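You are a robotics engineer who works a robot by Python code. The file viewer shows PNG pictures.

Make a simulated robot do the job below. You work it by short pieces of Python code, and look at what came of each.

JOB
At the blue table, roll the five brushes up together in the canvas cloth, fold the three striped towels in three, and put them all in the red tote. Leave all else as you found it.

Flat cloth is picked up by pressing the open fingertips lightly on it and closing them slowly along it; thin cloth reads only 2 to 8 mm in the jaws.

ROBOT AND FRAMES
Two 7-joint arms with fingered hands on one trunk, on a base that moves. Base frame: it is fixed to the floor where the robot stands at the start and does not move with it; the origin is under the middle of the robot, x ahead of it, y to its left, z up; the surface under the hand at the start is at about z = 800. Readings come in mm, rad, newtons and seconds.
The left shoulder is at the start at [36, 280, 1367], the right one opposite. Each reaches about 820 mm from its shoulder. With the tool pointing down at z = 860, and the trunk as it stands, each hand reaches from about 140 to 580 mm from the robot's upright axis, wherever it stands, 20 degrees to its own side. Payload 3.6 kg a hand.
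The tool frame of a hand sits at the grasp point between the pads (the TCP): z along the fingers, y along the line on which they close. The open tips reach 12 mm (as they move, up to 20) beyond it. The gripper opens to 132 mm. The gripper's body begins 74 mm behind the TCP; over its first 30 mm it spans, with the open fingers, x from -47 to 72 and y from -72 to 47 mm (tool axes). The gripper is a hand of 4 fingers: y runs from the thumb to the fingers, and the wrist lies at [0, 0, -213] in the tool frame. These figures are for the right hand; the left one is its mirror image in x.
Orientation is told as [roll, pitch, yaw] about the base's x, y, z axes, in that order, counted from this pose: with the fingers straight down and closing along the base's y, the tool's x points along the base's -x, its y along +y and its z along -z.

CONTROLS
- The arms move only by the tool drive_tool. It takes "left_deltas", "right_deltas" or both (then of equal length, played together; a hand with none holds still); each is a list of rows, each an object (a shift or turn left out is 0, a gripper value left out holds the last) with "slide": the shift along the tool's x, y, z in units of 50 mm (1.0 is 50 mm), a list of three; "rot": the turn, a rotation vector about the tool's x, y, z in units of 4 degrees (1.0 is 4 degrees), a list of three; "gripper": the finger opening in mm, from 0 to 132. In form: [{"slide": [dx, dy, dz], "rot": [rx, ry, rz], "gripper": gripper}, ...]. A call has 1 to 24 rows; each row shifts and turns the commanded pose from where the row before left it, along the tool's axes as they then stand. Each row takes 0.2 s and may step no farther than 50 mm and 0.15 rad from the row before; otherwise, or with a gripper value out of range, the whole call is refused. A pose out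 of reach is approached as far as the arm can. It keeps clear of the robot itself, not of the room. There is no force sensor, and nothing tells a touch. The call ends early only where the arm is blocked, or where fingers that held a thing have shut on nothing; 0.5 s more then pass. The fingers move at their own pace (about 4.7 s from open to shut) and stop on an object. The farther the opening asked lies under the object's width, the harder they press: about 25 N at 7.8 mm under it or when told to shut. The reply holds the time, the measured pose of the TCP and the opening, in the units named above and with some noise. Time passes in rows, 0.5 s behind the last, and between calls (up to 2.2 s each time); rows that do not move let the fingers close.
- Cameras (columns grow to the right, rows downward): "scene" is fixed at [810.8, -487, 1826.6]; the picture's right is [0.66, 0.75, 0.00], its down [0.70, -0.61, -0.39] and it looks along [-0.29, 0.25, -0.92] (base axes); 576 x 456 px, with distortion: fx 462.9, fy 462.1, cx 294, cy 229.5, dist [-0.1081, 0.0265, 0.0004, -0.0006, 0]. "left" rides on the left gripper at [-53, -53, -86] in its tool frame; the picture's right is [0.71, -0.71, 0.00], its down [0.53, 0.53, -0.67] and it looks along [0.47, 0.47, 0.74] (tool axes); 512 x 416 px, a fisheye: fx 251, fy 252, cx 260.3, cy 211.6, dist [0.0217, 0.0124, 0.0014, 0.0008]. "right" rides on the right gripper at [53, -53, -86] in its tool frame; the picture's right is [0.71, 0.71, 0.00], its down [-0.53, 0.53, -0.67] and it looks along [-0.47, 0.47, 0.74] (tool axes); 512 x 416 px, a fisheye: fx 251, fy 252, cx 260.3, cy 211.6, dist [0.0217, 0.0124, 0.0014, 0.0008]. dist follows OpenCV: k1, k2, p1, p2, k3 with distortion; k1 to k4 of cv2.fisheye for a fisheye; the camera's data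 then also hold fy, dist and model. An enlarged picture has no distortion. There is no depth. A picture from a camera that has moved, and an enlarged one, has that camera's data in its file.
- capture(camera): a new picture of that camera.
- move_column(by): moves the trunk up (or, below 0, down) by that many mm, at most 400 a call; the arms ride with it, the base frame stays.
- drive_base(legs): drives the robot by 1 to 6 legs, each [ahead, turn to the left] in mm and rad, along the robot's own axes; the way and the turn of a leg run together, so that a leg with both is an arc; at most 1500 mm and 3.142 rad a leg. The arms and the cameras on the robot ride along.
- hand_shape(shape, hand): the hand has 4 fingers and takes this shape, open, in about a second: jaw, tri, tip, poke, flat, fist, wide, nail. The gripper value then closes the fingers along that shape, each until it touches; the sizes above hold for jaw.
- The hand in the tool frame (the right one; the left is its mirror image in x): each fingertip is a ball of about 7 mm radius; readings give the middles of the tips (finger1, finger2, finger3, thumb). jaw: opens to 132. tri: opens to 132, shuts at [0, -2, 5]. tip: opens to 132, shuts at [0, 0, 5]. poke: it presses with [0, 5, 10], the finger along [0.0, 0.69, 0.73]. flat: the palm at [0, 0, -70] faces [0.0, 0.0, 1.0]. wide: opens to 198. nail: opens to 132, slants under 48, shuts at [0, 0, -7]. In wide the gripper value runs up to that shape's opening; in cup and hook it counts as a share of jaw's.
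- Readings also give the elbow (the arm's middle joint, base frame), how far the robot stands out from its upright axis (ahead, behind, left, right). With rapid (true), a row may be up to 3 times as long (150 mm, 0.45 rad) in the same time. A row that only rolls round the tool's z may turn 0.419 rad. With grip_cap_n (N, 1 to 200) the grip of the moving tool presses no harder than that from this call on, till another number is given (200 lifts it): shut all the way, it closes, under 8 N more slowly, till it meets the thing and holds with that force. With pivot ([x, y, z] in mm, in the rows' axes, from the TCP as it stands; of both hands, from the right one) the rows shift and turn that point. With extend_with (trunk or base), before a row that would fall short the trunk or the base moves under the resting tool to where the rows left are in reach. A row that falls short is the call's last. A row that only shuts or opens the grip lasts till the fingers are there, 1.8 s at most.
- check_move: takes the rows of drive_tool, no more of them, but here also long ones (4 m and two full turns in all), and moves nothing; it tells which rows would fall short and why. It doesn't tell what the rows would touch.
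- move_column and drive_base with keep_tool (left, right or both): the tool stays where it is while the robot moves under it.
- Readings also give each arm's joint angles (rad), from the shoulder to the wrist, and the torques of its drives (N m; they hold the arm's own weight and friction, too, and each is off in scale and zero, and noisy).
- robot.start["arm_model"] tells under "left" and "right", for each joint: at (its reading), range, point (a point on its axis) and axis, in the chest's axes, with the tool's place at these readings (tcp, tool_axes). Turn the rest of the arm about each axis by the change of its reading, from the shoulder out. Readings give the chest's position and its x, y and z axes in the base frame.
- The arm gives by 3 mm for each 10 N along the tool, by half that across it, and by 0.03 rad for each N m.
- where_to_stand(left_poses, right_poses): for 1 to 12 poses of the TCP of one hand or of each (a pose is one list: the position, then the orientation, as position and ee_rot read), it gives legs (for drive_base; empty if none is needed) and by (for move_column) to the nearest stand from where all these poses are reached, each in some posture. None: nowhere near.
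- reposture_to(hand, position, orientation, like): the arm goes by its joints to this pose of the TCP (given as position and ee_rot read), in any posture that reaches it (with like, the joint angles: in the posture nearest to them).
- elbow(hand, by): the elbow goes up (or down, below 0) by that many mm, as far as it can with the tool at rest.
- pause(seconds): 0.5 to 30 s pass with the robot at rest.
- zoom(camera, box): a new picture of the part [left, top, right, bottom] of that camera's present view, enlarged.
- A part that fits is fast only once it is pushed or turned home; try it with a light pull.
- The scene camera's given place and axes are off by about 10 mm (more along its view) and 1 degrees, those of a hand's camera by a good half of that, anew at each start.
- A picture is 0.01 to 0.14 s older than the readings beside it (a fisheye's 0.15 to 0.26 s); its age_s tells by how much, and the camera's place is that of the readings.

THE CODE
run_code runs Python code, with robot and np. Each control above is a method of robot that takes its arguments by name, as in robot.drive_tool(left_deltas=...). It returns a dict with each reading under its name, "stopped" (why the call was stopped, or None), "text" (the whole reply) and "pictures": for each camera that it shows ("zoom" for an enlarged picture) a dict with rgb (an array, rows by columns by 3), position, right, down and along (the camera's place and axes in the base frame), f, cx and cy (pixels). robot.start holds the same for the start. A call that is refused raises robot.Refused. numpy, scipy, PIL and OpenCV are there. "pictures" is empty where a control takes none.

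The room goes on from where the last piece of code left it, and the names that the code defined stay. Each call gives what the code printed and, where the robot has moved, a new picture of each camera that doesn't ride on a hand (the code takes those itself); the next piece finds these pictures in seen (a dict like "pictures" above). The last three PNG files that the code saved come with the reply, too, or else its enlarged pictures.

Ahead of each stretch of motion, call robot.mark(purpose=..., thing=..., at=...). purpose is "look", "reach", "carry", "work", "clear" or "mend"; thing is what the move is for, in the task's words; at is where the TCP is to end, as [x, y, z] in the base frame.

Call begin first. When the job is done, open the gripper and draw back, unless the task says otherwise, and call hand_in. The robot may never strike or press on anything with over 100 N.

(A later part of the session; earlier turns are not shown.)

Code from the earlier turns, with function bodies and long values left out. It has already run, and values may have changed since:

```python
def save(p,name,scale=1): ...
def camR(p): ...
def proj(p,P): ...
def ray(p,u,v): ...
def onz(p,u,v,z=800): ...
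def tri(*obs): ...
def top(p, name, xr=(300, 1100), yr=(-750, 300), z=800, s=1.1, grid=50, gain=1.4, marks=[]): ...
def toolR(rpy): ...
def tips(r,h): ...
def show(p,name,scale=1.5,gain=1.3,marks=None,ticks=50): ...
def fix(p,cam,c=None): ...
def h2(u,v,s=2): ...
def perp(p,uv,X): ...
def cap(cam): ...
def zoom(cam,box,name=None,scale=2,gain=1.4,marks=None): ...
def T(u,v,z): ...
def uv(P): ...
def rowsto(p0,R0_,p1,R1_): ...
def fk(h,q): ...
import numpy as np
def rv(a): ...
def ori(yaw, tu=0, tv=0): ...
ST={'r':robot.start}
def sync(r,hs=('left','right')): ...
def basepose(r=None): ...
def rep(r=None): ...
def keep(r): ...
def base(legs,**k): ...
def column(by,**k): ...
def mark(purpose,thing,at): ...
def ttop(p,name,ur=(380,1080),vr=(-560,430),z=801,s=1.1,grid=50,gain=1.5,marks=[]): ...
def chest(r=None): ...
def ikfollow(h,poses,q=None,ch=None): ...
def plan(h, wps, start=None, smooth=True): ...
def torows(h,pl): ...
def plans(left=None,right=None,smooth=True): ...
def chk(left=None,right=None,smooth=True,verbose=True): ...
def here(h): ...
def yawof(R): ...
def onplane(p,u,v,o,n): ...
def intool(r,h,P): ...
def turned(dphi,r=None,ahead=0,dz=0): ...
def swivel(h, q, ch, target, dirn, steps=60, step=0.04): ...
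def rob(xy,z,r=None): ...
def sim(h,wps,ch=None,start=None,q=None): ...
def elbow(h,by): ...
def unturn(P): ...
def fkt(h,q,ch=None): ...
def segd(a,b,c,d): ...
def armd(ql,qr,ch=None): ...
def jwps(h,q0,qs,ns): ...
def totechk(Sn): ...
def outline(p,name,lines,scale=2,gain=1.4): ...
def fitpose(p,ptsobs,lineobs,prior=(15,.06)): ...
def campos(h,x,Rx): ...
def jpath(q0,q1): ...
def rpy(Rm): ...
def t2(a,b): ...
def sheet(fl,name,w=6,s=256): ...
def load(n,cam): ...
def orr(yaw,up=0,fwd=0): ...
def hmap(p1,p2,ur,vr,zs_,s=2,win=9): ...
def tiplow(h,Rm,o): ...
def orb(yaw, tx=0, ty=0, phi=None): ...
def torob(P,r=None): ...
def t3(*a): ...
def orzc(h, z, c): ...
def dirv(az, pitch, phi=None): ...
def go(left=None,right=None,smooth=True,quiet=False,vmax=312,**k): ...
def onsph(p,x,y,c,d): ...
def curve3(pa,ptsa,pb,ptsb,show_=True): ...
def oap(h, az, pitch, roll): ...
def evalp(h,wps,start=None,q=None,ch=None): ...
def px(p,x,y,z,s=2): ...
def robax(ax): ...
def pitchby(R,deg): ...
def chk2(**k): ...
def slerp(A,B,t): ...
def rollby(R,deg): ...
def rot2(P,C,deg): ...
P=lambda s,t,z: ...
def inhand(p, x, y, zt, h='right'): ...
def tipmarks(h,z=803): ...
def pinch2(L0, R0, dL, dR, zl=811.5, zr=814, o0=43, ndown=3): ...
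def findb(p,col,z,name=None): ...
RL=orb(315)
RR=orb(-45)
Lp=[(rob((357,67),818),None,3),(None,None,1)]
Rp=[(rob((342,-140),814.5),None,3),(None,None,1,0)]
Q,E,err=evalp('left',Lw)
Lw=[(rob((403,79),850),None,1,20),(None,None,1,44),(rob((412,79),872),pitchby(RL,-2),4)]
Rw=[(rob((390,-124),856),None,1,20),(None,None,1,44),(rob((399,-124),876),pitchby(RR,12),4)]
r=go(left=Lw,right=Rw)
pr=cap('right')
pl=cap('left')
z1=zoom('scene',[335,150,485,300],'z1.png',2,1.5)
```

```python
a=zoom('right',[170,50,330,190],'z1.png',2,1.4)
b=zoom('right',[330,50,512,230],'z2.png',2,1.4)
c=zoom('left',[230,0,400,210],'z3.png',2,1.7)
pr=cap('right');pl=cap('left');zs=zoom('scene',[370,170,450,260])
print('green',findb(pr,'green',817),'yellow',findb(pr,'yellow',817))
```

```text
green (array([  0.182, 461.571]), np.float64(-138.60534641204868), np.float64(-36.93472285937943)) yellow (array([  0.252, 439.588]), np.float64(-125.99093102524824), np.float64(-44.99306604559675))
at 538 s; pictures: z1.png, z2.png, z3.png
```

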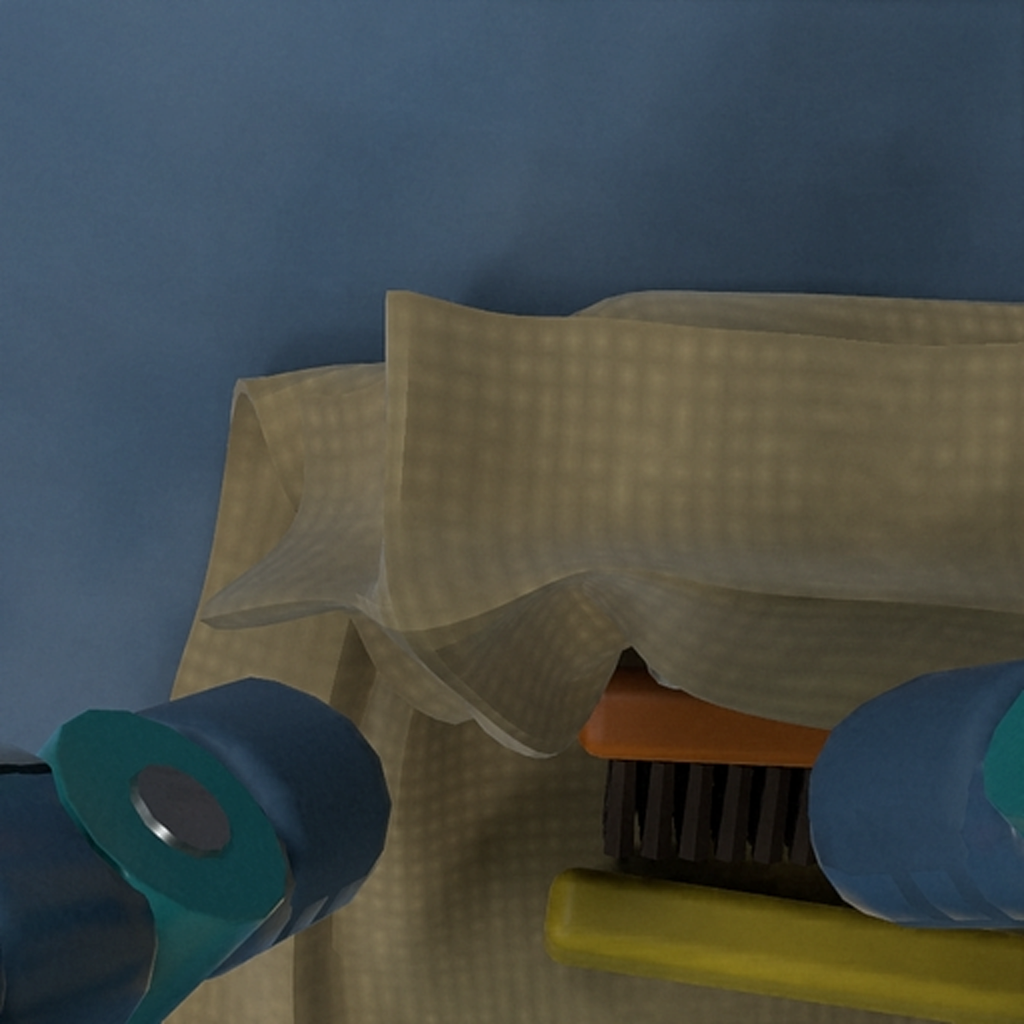

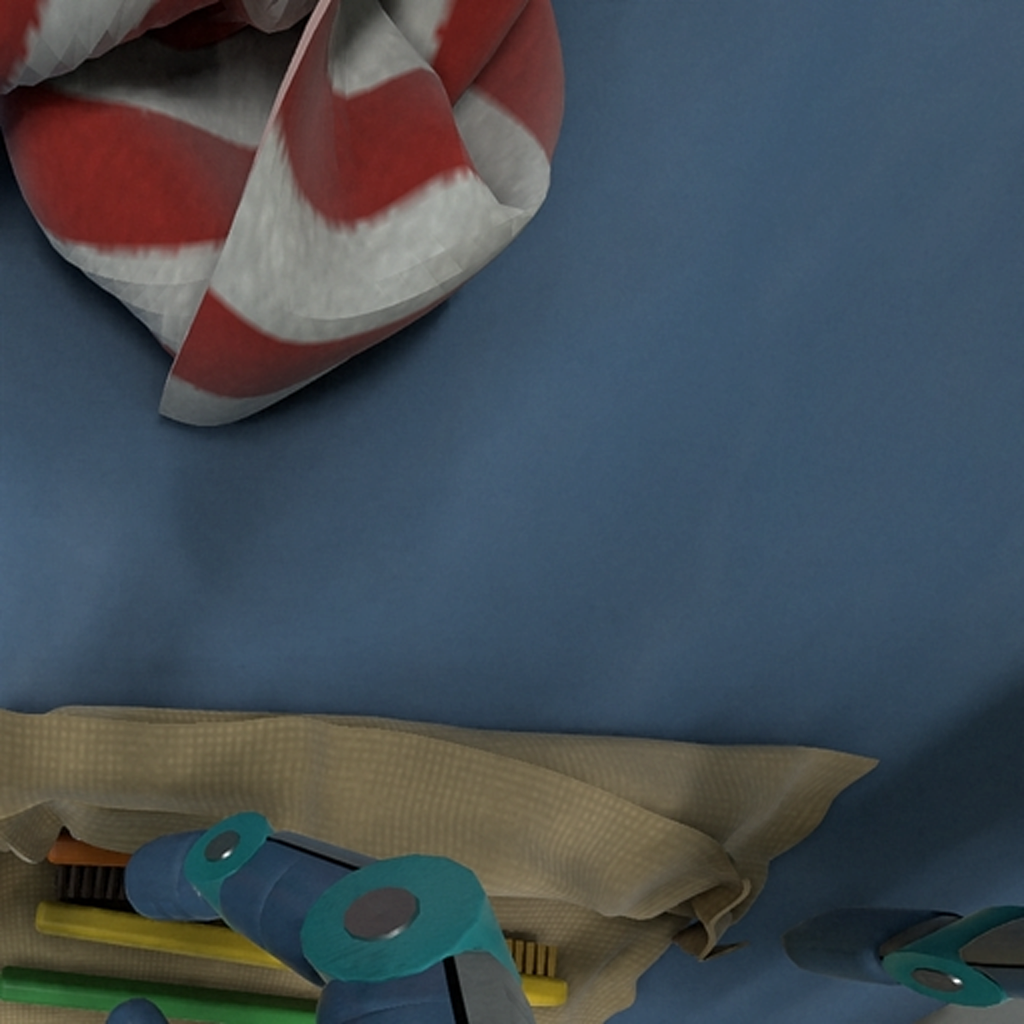

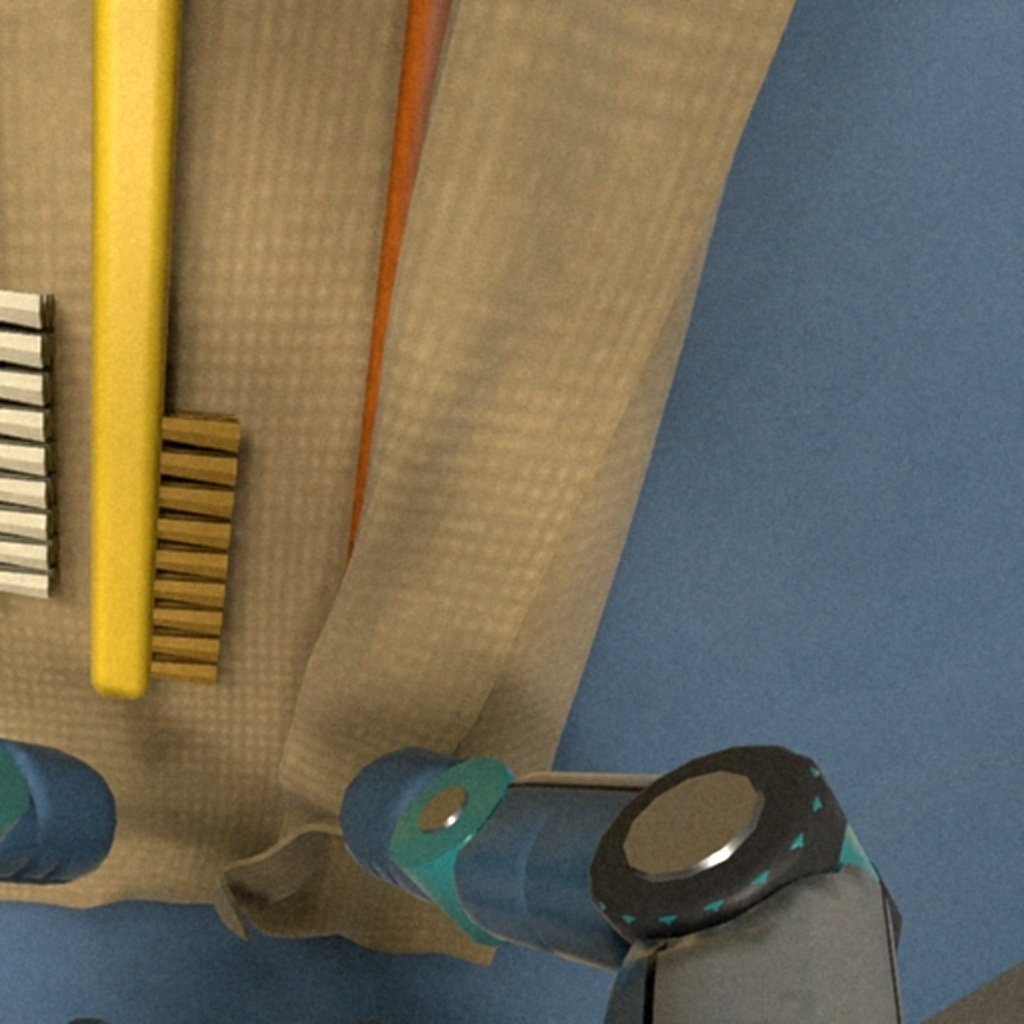

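```python
print('L ends',[np.round(torob(px(pl,x,y,817))[:2]) for x,y in [(365,190),(454,232),(592,60)]],'orange R',np.round(torob(px(pr,525,290,817))))
a_old=a
Rp_=pitchby(orb(-45-6),-9)
Lw=[(rob((425,125),890),pitchby(RL,-14),8,43),(None,None,11)]
Rw=[(rob((440,-100),880),slerp(pitchby(RR,12),Rp_,.5),4,43),(rob((497,-48),845),Rp_,5),(rob((497,-48),820.5),Rp_,3),(rob((450,-46),820.5),Rp_,7)]
for h,w in (('left',Lw),('right',Rw)):
    Q,E,err=evalp(h,w);print(h,np.round(err,1),np.round(E[:,1].max()),np.round(Q[-1],2),Q[:,5].min(),Q[:,3].min())
print(tiplow('right',Rp_,43),tiplow('right',RR,43))
print(chk2(left=Lw,right=Rw))
```

```text
L ends [array([459.,  47.]), array([433.,  61.]), array([396.,  12.])] orange R [ 390. -123.  817.]
left 0.0 262.0 [ 0.32  0.05 -0.46  1.77  0.06 -1.8   1.35] -1.8793234694942513 1.5700340358185654
right 0.0 -105.0 [ 1.02  0.28 -1.44  1.26  0.94 -1.2   0.62] -1.4049260221447482 1.0159860425286384
[[ -7.963 -26.518  -8.403]
 [-26.25    9.394  -7.744]
 [ 27.563  -8.544  -2.133]
 [  9.276  27.368  -1.474]] [[-27.868   5.968  -5.   ]
 [  5.968  27.868  -5.   ]
 [ 27.868  -5.968  -5.   ]
 [ -5.968 -27.868  -5.   ]]
['every row is in reach']
at 538 s; pictures: scene
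```

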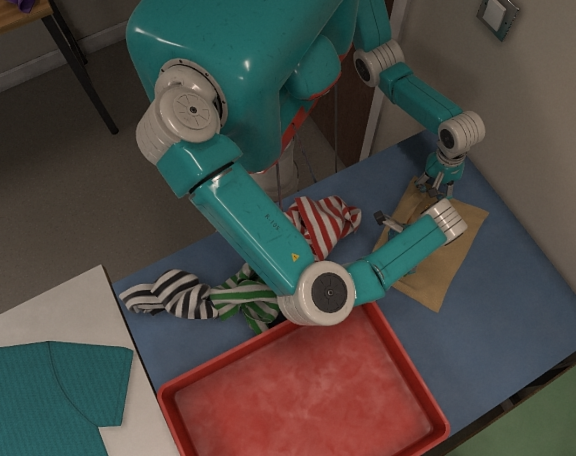

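```python
Rw[-1]=(rob((452,-46),820.5),Rp_,7)
mark('mend','five brushes',Rw[-1][0])
r=go(left=Lw,right=Rw)
pr=cap('right');show(pr,'r.png',2,1.3)
pl=cap('left');show(pl,'l.png',2,1.5)
z1=zoom('scene',[335,150,485,300],'z1.png',2,1.5)
```

```text
t 541.8 stopped None base [283.1 -49.8  32.9] chest [ 287.  -49. 1290.] out [500.0, 260.0, 350.0, 360.0]
  left [573.  285.8 889.4] err [ 1.  -0.3 -0.6] 0.008 open 43.6 elbow [ 257.  260. 1002.] q [ 0.32  0.04 -0.45  1.76  0.06 -1.81  1.34]
  right [688.5 158.2 820.7] err [0.9 1.  0.2] 0.005 open 43.6 elbow [ 701. -128. 1137.] q [ 1.02  0.28 -1.44  1.26  0.94 -1.2   0.62]
at 542 s; pictures: scene, r.png, l.png, z1.png
```

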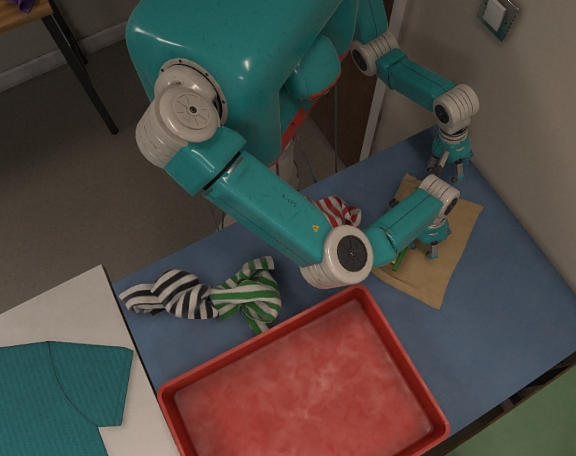

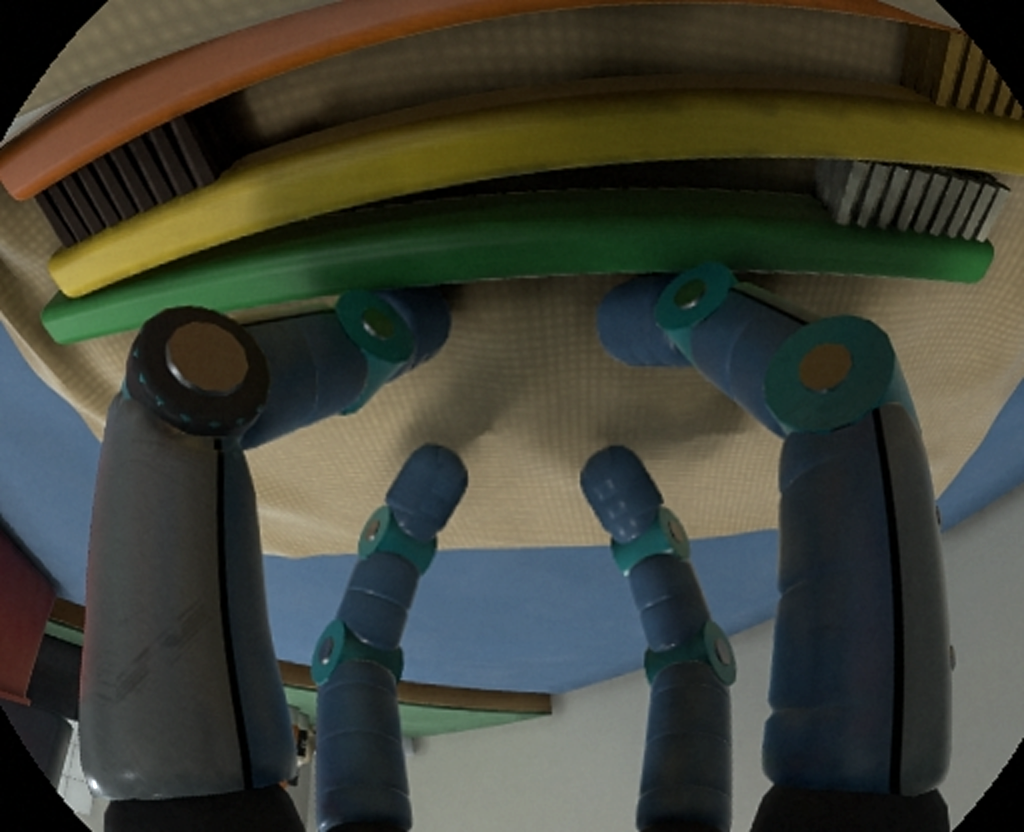

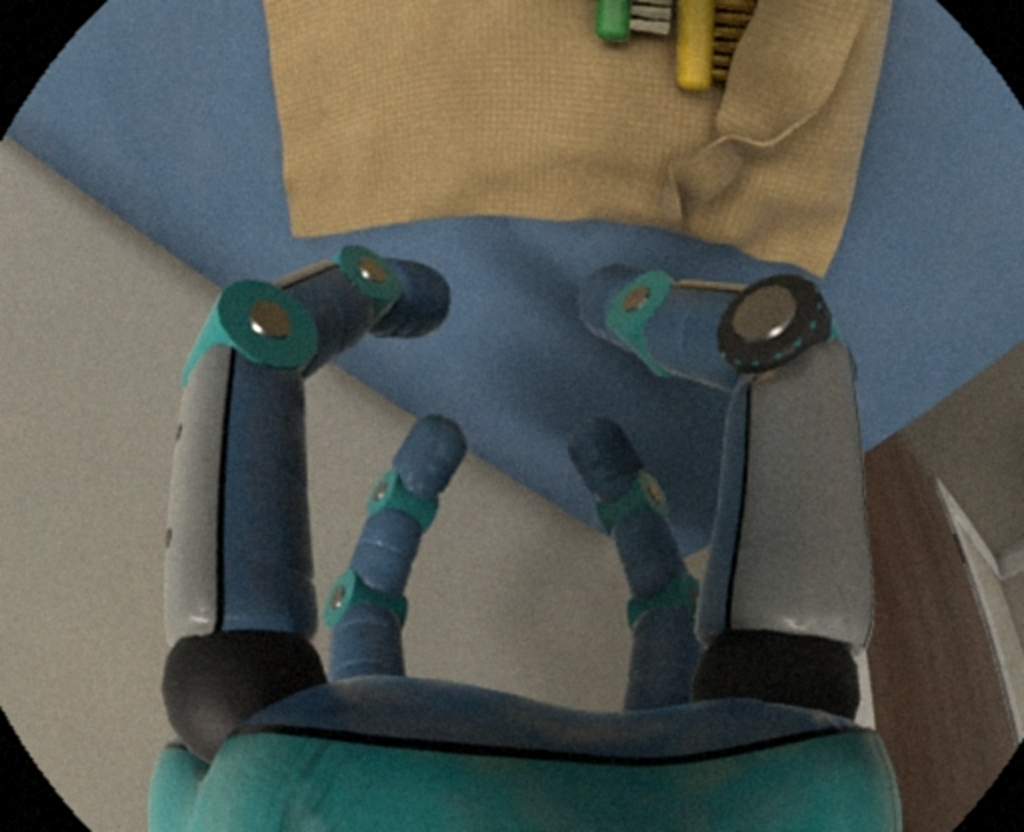

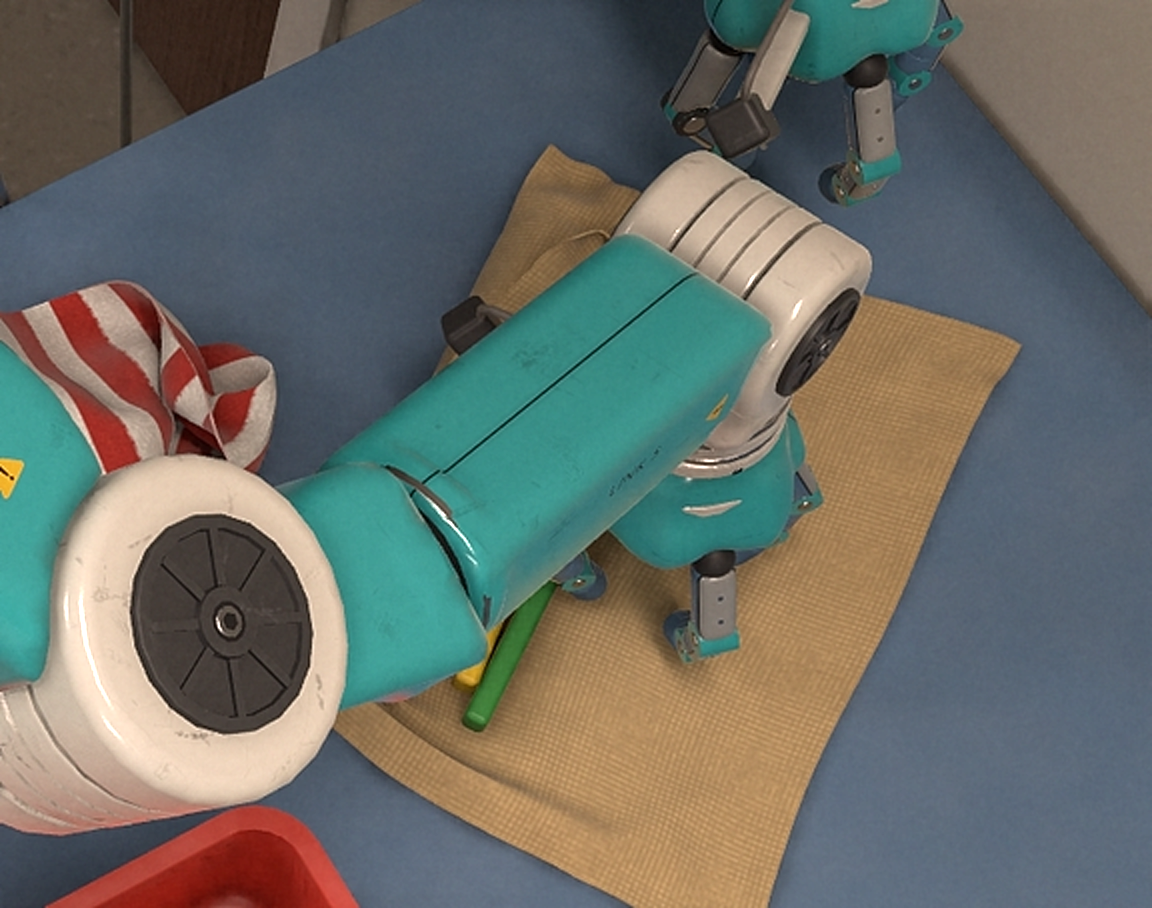

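```python
Rm=oap('right',0,72,120)
Rw=[(rob((462,-50),850),Rp_,3,50),(rob((370,-140),885),Rm,12,58)]
Q,E,err=evalp('right',Rw+[(rob((315,-140),850),oap('right',0,55,90),8)]);print(np.round(err,1),np.round(Q[-1],2),np.round(E[-1]))
mark('reach','canvas cloth',rob((335,-140),835))
r=go(right=Rw)
pr=cap('right');show(pr,'r.png',2,1.3)
z1=zoom('scene',[335,150,485,300],'z1.png',2,1.5)
```

```text
0.0 [ 1.13  0.49 -2.07  2.11  0.22 -1.49 -0.04] [ 743. -174. 1174.]
t 545.3 stopped None base [283.1 -49.8  32.9] chest [ 287.  -49. 1290.] out [460.0, 260.0, 350.0, 470.0]
  left [573.7 286.2 888.9] err [ 1.8  0.1 -1.1] 0.008 open 43.6 elbow [ 257.  260. 1003.] q [ 0.32  0.04 -0.45  1.76  0.06 -1.8   1.34]
  right [670.3  35.3 884.7] err [ 0.5  1.5 -0.3] 0.007 open 58.3 elbow [ 768. -214. 1215.] q [ 1.18  0.68 -1.74  2.03  0.72 -1.23  0.01]
at 545 s; pictures: scene, r.png, z1.png
```

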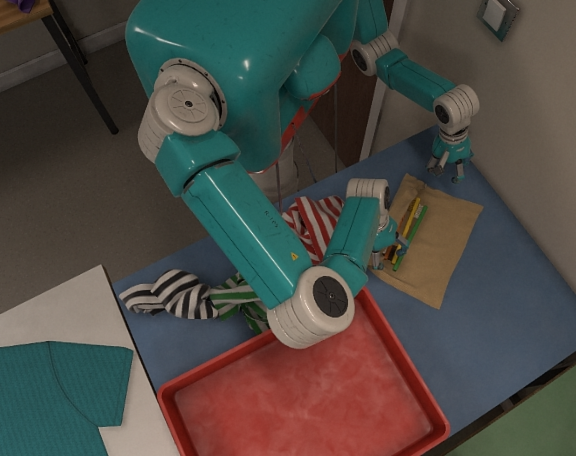

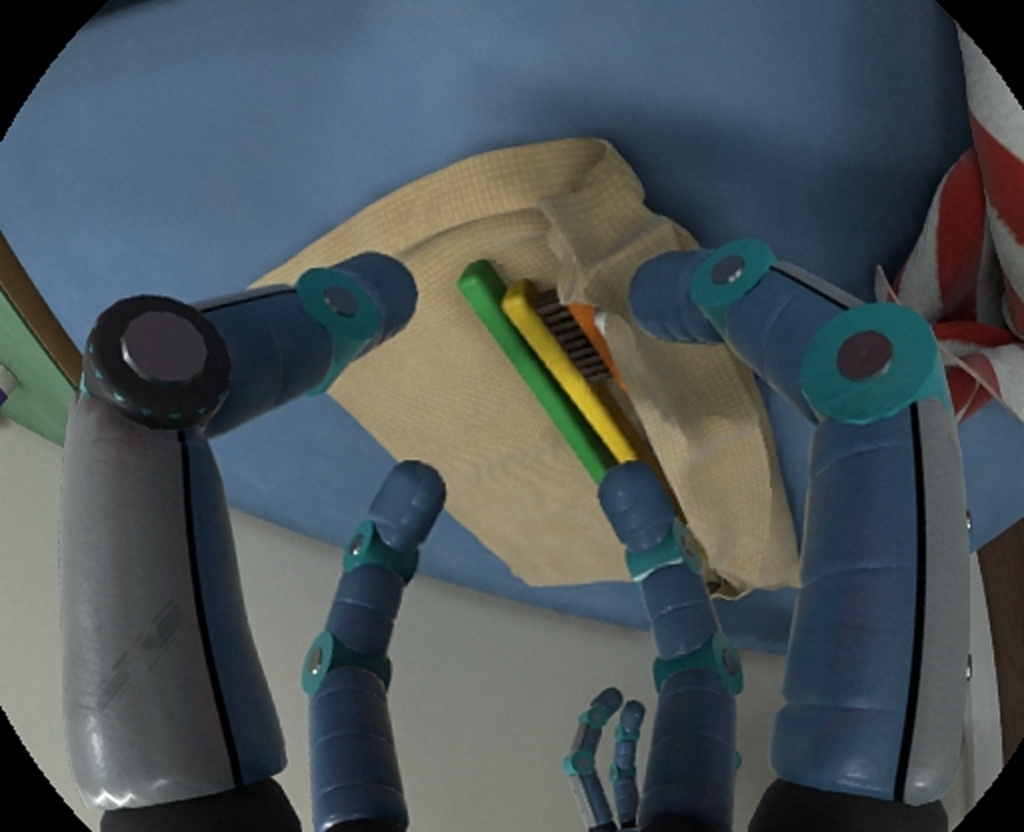

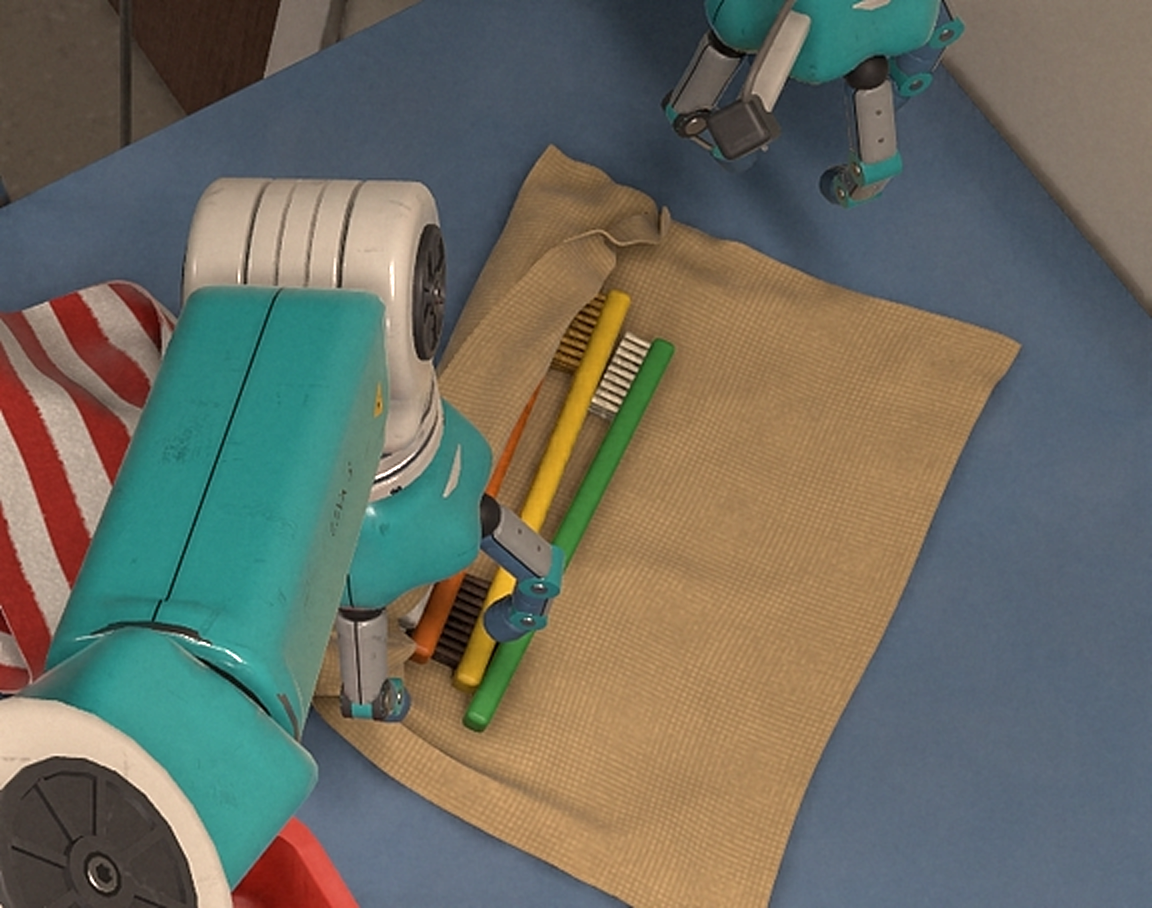

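```python
b=zoom('right',[250,50,390,190],None)
ms=[px(a_old,390,293,z) for z in (810,820,830,840,850)]
print([np.round(torob(m)) for m in ms])
show(b,'z2.png',2,1.5,marks=ms)
print([np.round(torob(px(z1,x,y,z))[:2]) for x,y,z in [(1020,346,803),(930,530,803),(815,760,803),(552,146,803),(478,722,817),(663,343,817),(620,296,817),(466,680,817),(421,655,817)]])
```

```text
[array([ 351., -143.,  810.]), array([ 351., -142.,  820.]), array([ 351., -140.,  830.]), array([ 351., -139.,  840.]), array([ 352., -138.,  850.])]
[array([552., 123.]), array([547.,  27.]), array([541., -88.]), array([341., 120.]), array([ 417., -141.]), array([419.,  46.]), array([395.,  58.]), array([ 406., -128.]), array([ 386., -127.])]
at 545 s; pictures: z2.png
```

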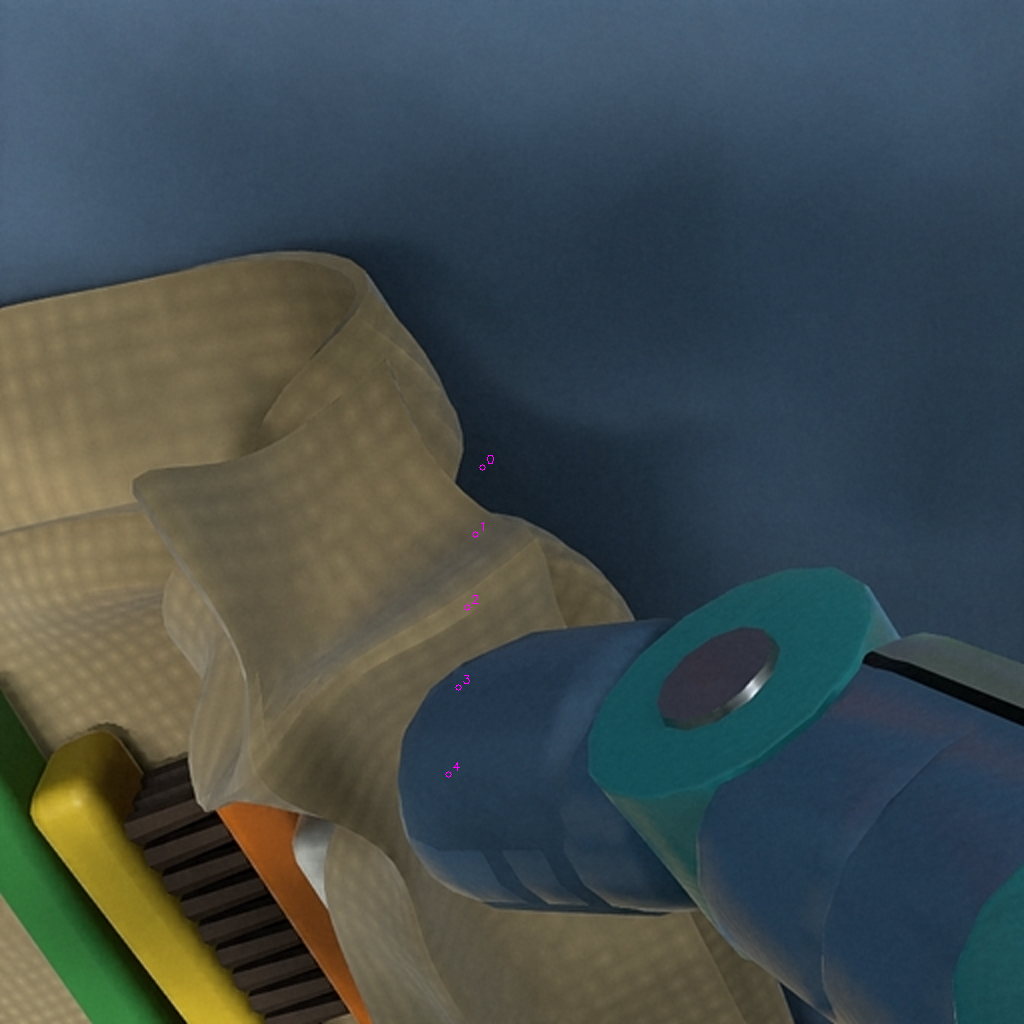

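```python
for z in (815,820,825,830,835):
    print(z,np.round(torob(px(b,538,543,z)),1), 'hinge',np.round(torob(px(b,600,575,z)),1),np.round(torob(px(b,460,440,z)),1),'edge2',np.round(torob(px(b,730,990,z)),1))
# towel corner
print('towel',[np.round(torob(px(pr,878,268,z))) for z in (815,830)])
Pt=t3((pr,878,268),(load_ if False else z1,235,505)) if False else None
```

```text
815 [ 347.7 -136.5  815. ] hinge [ 343.6 -131.5  815. ] [ 351.  -147.7  815. ] edge2 [343.6 -78.6 815. ]
820 [ 346.7 -138.8  820. ] hinge [ 342.8 -134.1  820. ] [ 349.8 -149.7  820. ] edge2 [342.7 -83.3 820. ]
825 [ 345.6 -141.2  825. ] hinge [ 341.9 -136.7  825. ] [ 348.7 -151.6  825. ] edge2 [341.8 -87.9 825. ]
830 [ 344.6 -143.6  830. ] hinge [ 341.  -139.2  830. ] [ 347.5 -153.5  830. ] edge2 [340.9 -92.6 830. ]
835 [ 343.5 -145.9  835. ] hinge [ 340.1 -141.8  835. ] [ 346.3 -155.4  835. ] edge2 [340.1 -97.2 835. ]
towel [array([ 294., -108.,  815.]), array([ 297., -119.,  830.])]
at 545 s; pictures: none, as the robot has not moved
```

```python
Rs=oap('right',0,65,90)
print(np.round([rv([0,0,-ST['r']['robot x, y, heading'][2]])@(Rs@np.array(t)) for t in [(45,0,5),(0,45,5),(-45,0,5),(0,-45,5)]],1))
off=np.array([26.9,18])
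def W(x,z,y=-70): return rob((x+off[0],y),z+off[1])
Rw=[(W(324,852,-80),Rs,6,76),(W(325,815),Rs,4),(W(346,816),Rs,4),(W(349,831),Rs,4)]
print(chk2(right=Rw))
mark('mend','canvas cloth',Rw[-1][0])
r=go(right=Rw)
pr=cap('right');show(pr,'r.png',2,1.3)
z1=zoom('scene',[335,150,485,300],'z1.png',2,1.5)
```

```text
[[-26.7 -31.8 -18. ]
 [-26.7  31.8 -18. ]
 [ 31.   31.8   8.9]
 [ 31.  -31.8   8.9]]
['every row is in reach']
t 549.2 stopped None base [283.1 -49.8  32.9] chest [ 287.  -49. 1289.] out [460.0, 260.0, 350.0, 370.0]
  left [573.7 286.2 888.9] err [ 1.8  0.1 -1.1] 0.008 open 43.6 elbow [ 258.  261. 1002.] q [ 0.32  0.04 -0.45  1.76  0.06 -1.81  1.34]
  right [637.3  97.  848.7] err [ 0.6  1.3 -0.3] 0.006 open 75.8 elbow [ 734. -125. 1199.] q [ 1.25  0.38 -1.89  1.82  0.63 -1.22 -0.29]
at 549 s; pictures: scene, r.png, z1.png
```

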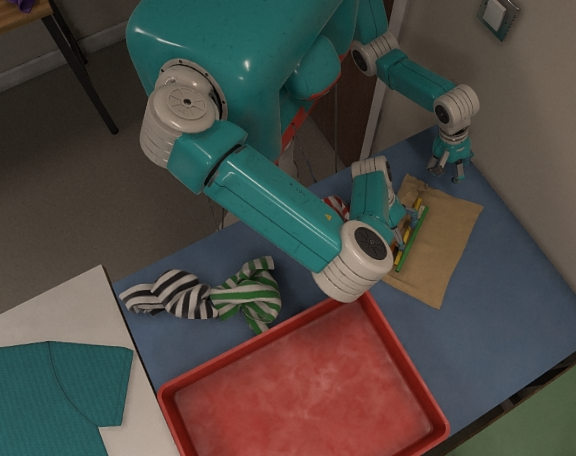

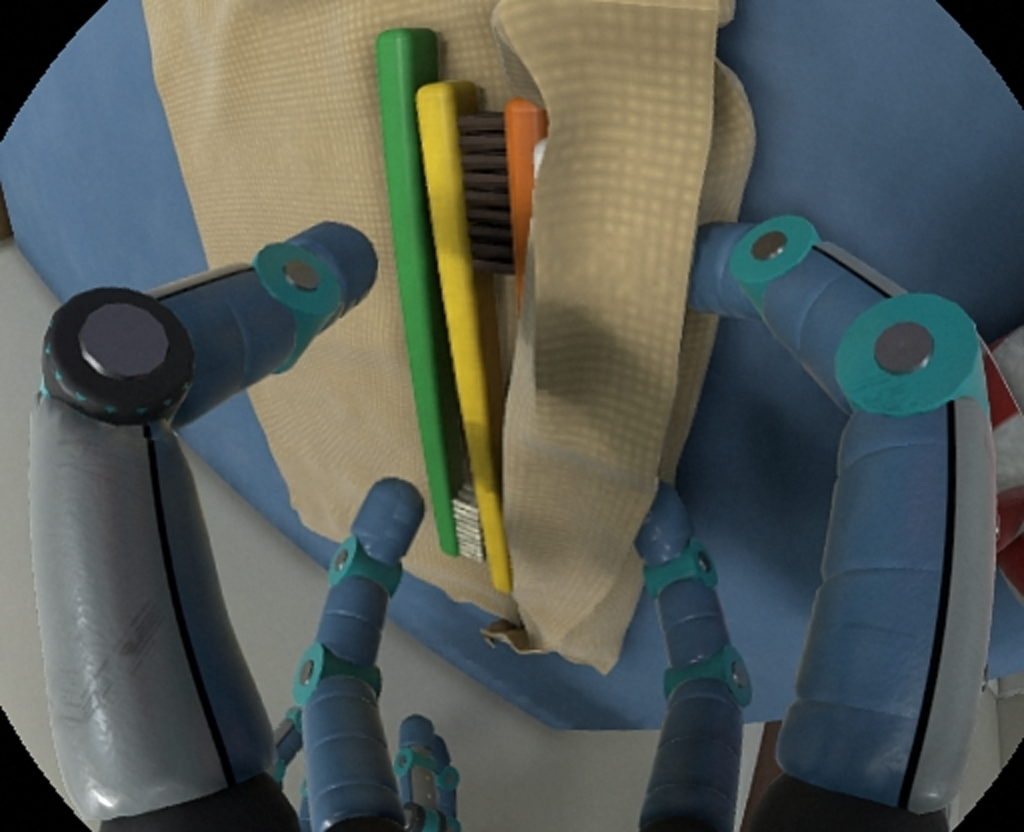

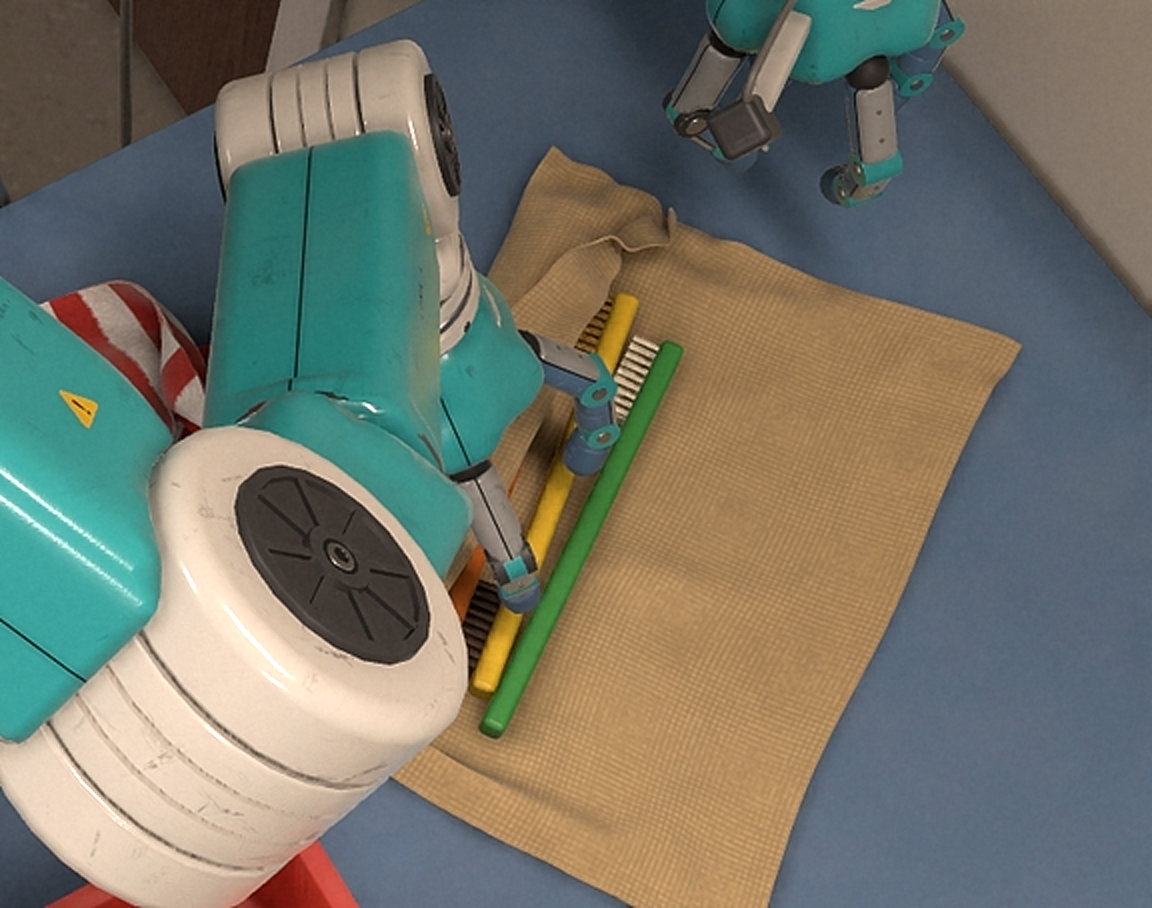

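```python
def W2(x,z,o,ytip=-102):
    l=(o+14)/2.828
    return rob((x-2.1+0.906*l,ytip+l),z+4.5+0.423*l)
Rw=[(W2(355,836,76),Rs,2,76)]
os_=[70,64.5,59,53.5,48,42.5,37,31.5,26,20.5,15]
for i,o in enumerate(os_):
    f=(i+1)/len(os_);Rw.append((W2(355+8*f,836+7*f,o+4),Rs,1,o))
Rw+= [(W2(363,843,10),Rs,1,0),(W2(363,843,6),Rs,1,0),(None,None,1,0)]
mark('mend','canvas cloth',Rw[-2][0])
r=go(right=Rw,smooth=False,grip_cap_n=10)
print(np.round(torob(r['right_position']),1),r['right_fingertips'])
pr=cap('right');show(pr,'r.png',2,1.3)
z1=zoom('scene',[335,150,485,300],'z1.png',2,1.5)
```

```text
t 553.4 stopped None base [283.1 -49.8  32.9] chest [ 287.  -49. 1289.] out [460.0, 260.0, 350.0, 400.0]
  left [573.7 286.2 888.9] err [ 1.8  0.1 -1.1] 0.008 open 43.6 elbow [ 258.  261. 1002.] q [ 0.32  0.04 -0.45  1.76  0.06 -1.81  1.34]
  right [644.7  70.7 850.4] err [ 1.6  0.6 -0.1] 0.006 open 0.0 elbow [ 745. -145. 1203.] q [ 1.24  0.45 -1.91  1.9   0.59 -1.23 -0.27]
[369.  -95.3 850.4] [[9.3, -0.4, 9.1], [-0.2, 8.0, 11.2], [-9.4, -0.3, 9.7], [-0.1, -8.3, 7.7]]
at 554 s; pictures: scene, r.png, z1.png
```

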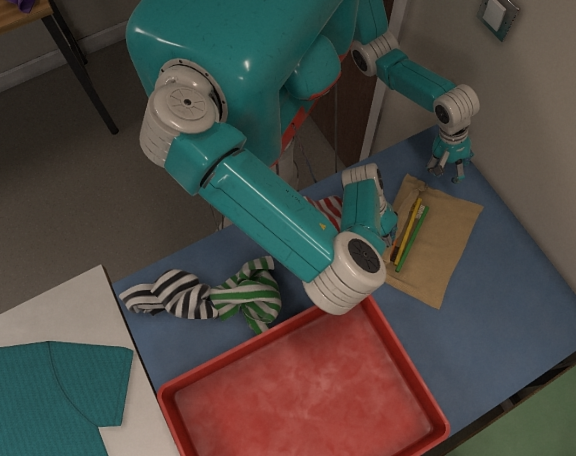

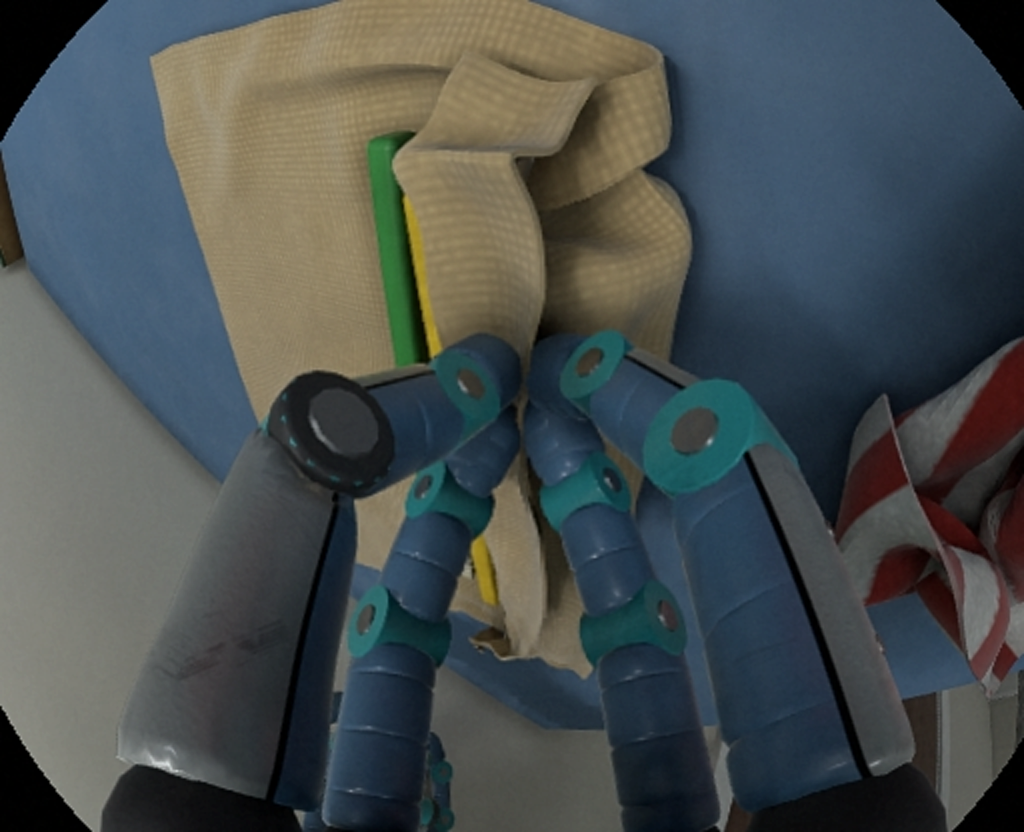

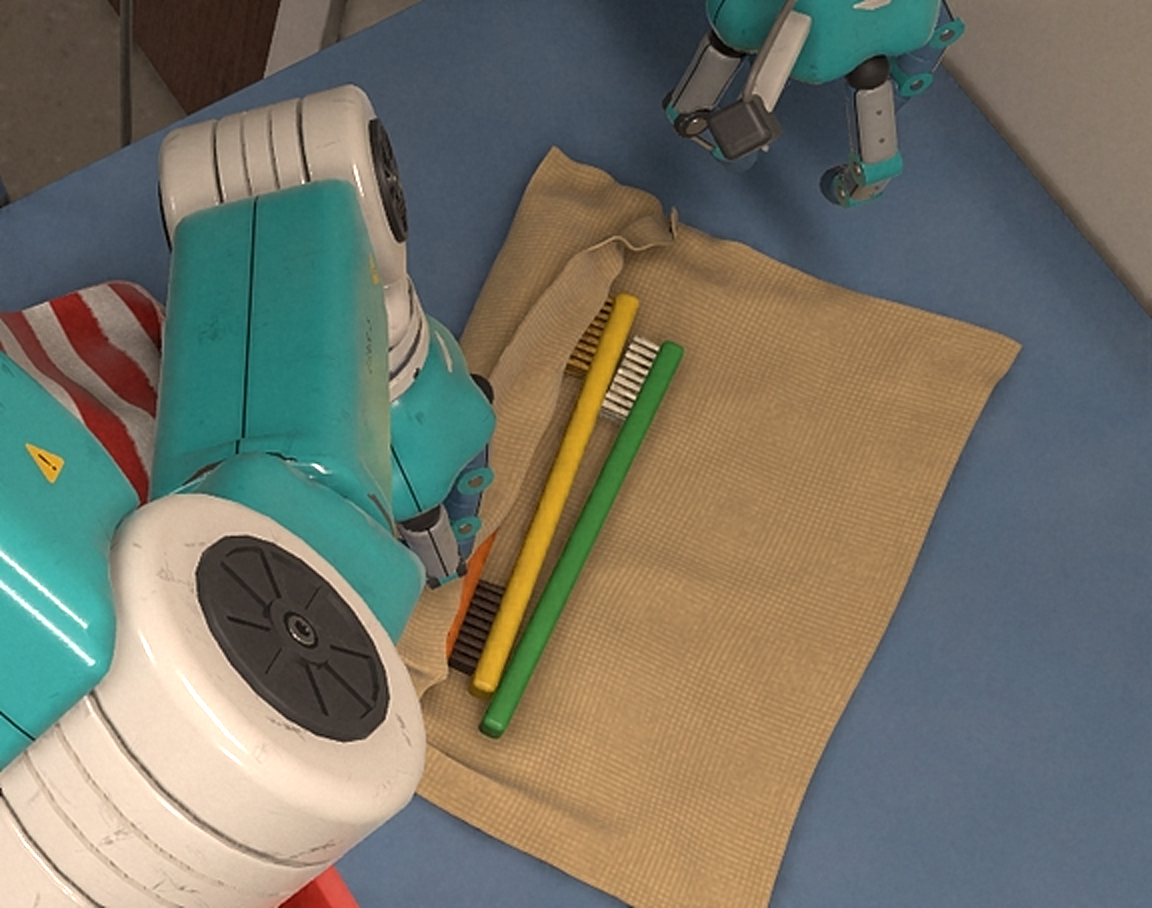

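```python
Ru=orb(45)
Rw=[(rob((382,-95),866),pitchby(Ru,-18),3),(rob((412,-94),860),pitchby(Ru,-6),4),(rob((434,-93),844),pitchby(Ru,5),4),(rob((442,-93),834),pitchby(Ru,10),3)]
print(chk2(right=Rw))
mark('work','canvas cloth',Rw[-1][0])
r=go(right=Rw)
pr=cap('right');show(pr,'r.png',2,1.3)
pl=cap('left');show(pl,'l.png',2,1.5)
z1=zoom('scene',[335,150,485,300],'z1.png',2,1.5)
```

```text
['every row is in reach']
t 557.7 stopped None base [283.1 -49.8  32.9] chest [ 287.  -49. 1290.] out [530.0, 260.0, 350.0, 370.0]
  left [573.7 286.3 888.9] err [ 1.7  0.2 -1.1] 0.008 open 43.6 elbow [ 258.  261. 1002.] q [ 0.32  0.04 -0.45  1.76  0.06 -1.81  1.34]
  right [705.7 113.3 833.7] err [ 1.1  1.  -0.3] 0.005 open 0.0 elbow [ 725. -114. 1196.] q [ 1.24  0.34 -1.7   1.1   1.65 -1.12 -1.37]
at 558 s; pictures: scene, r.png, l.png, z1.png
```

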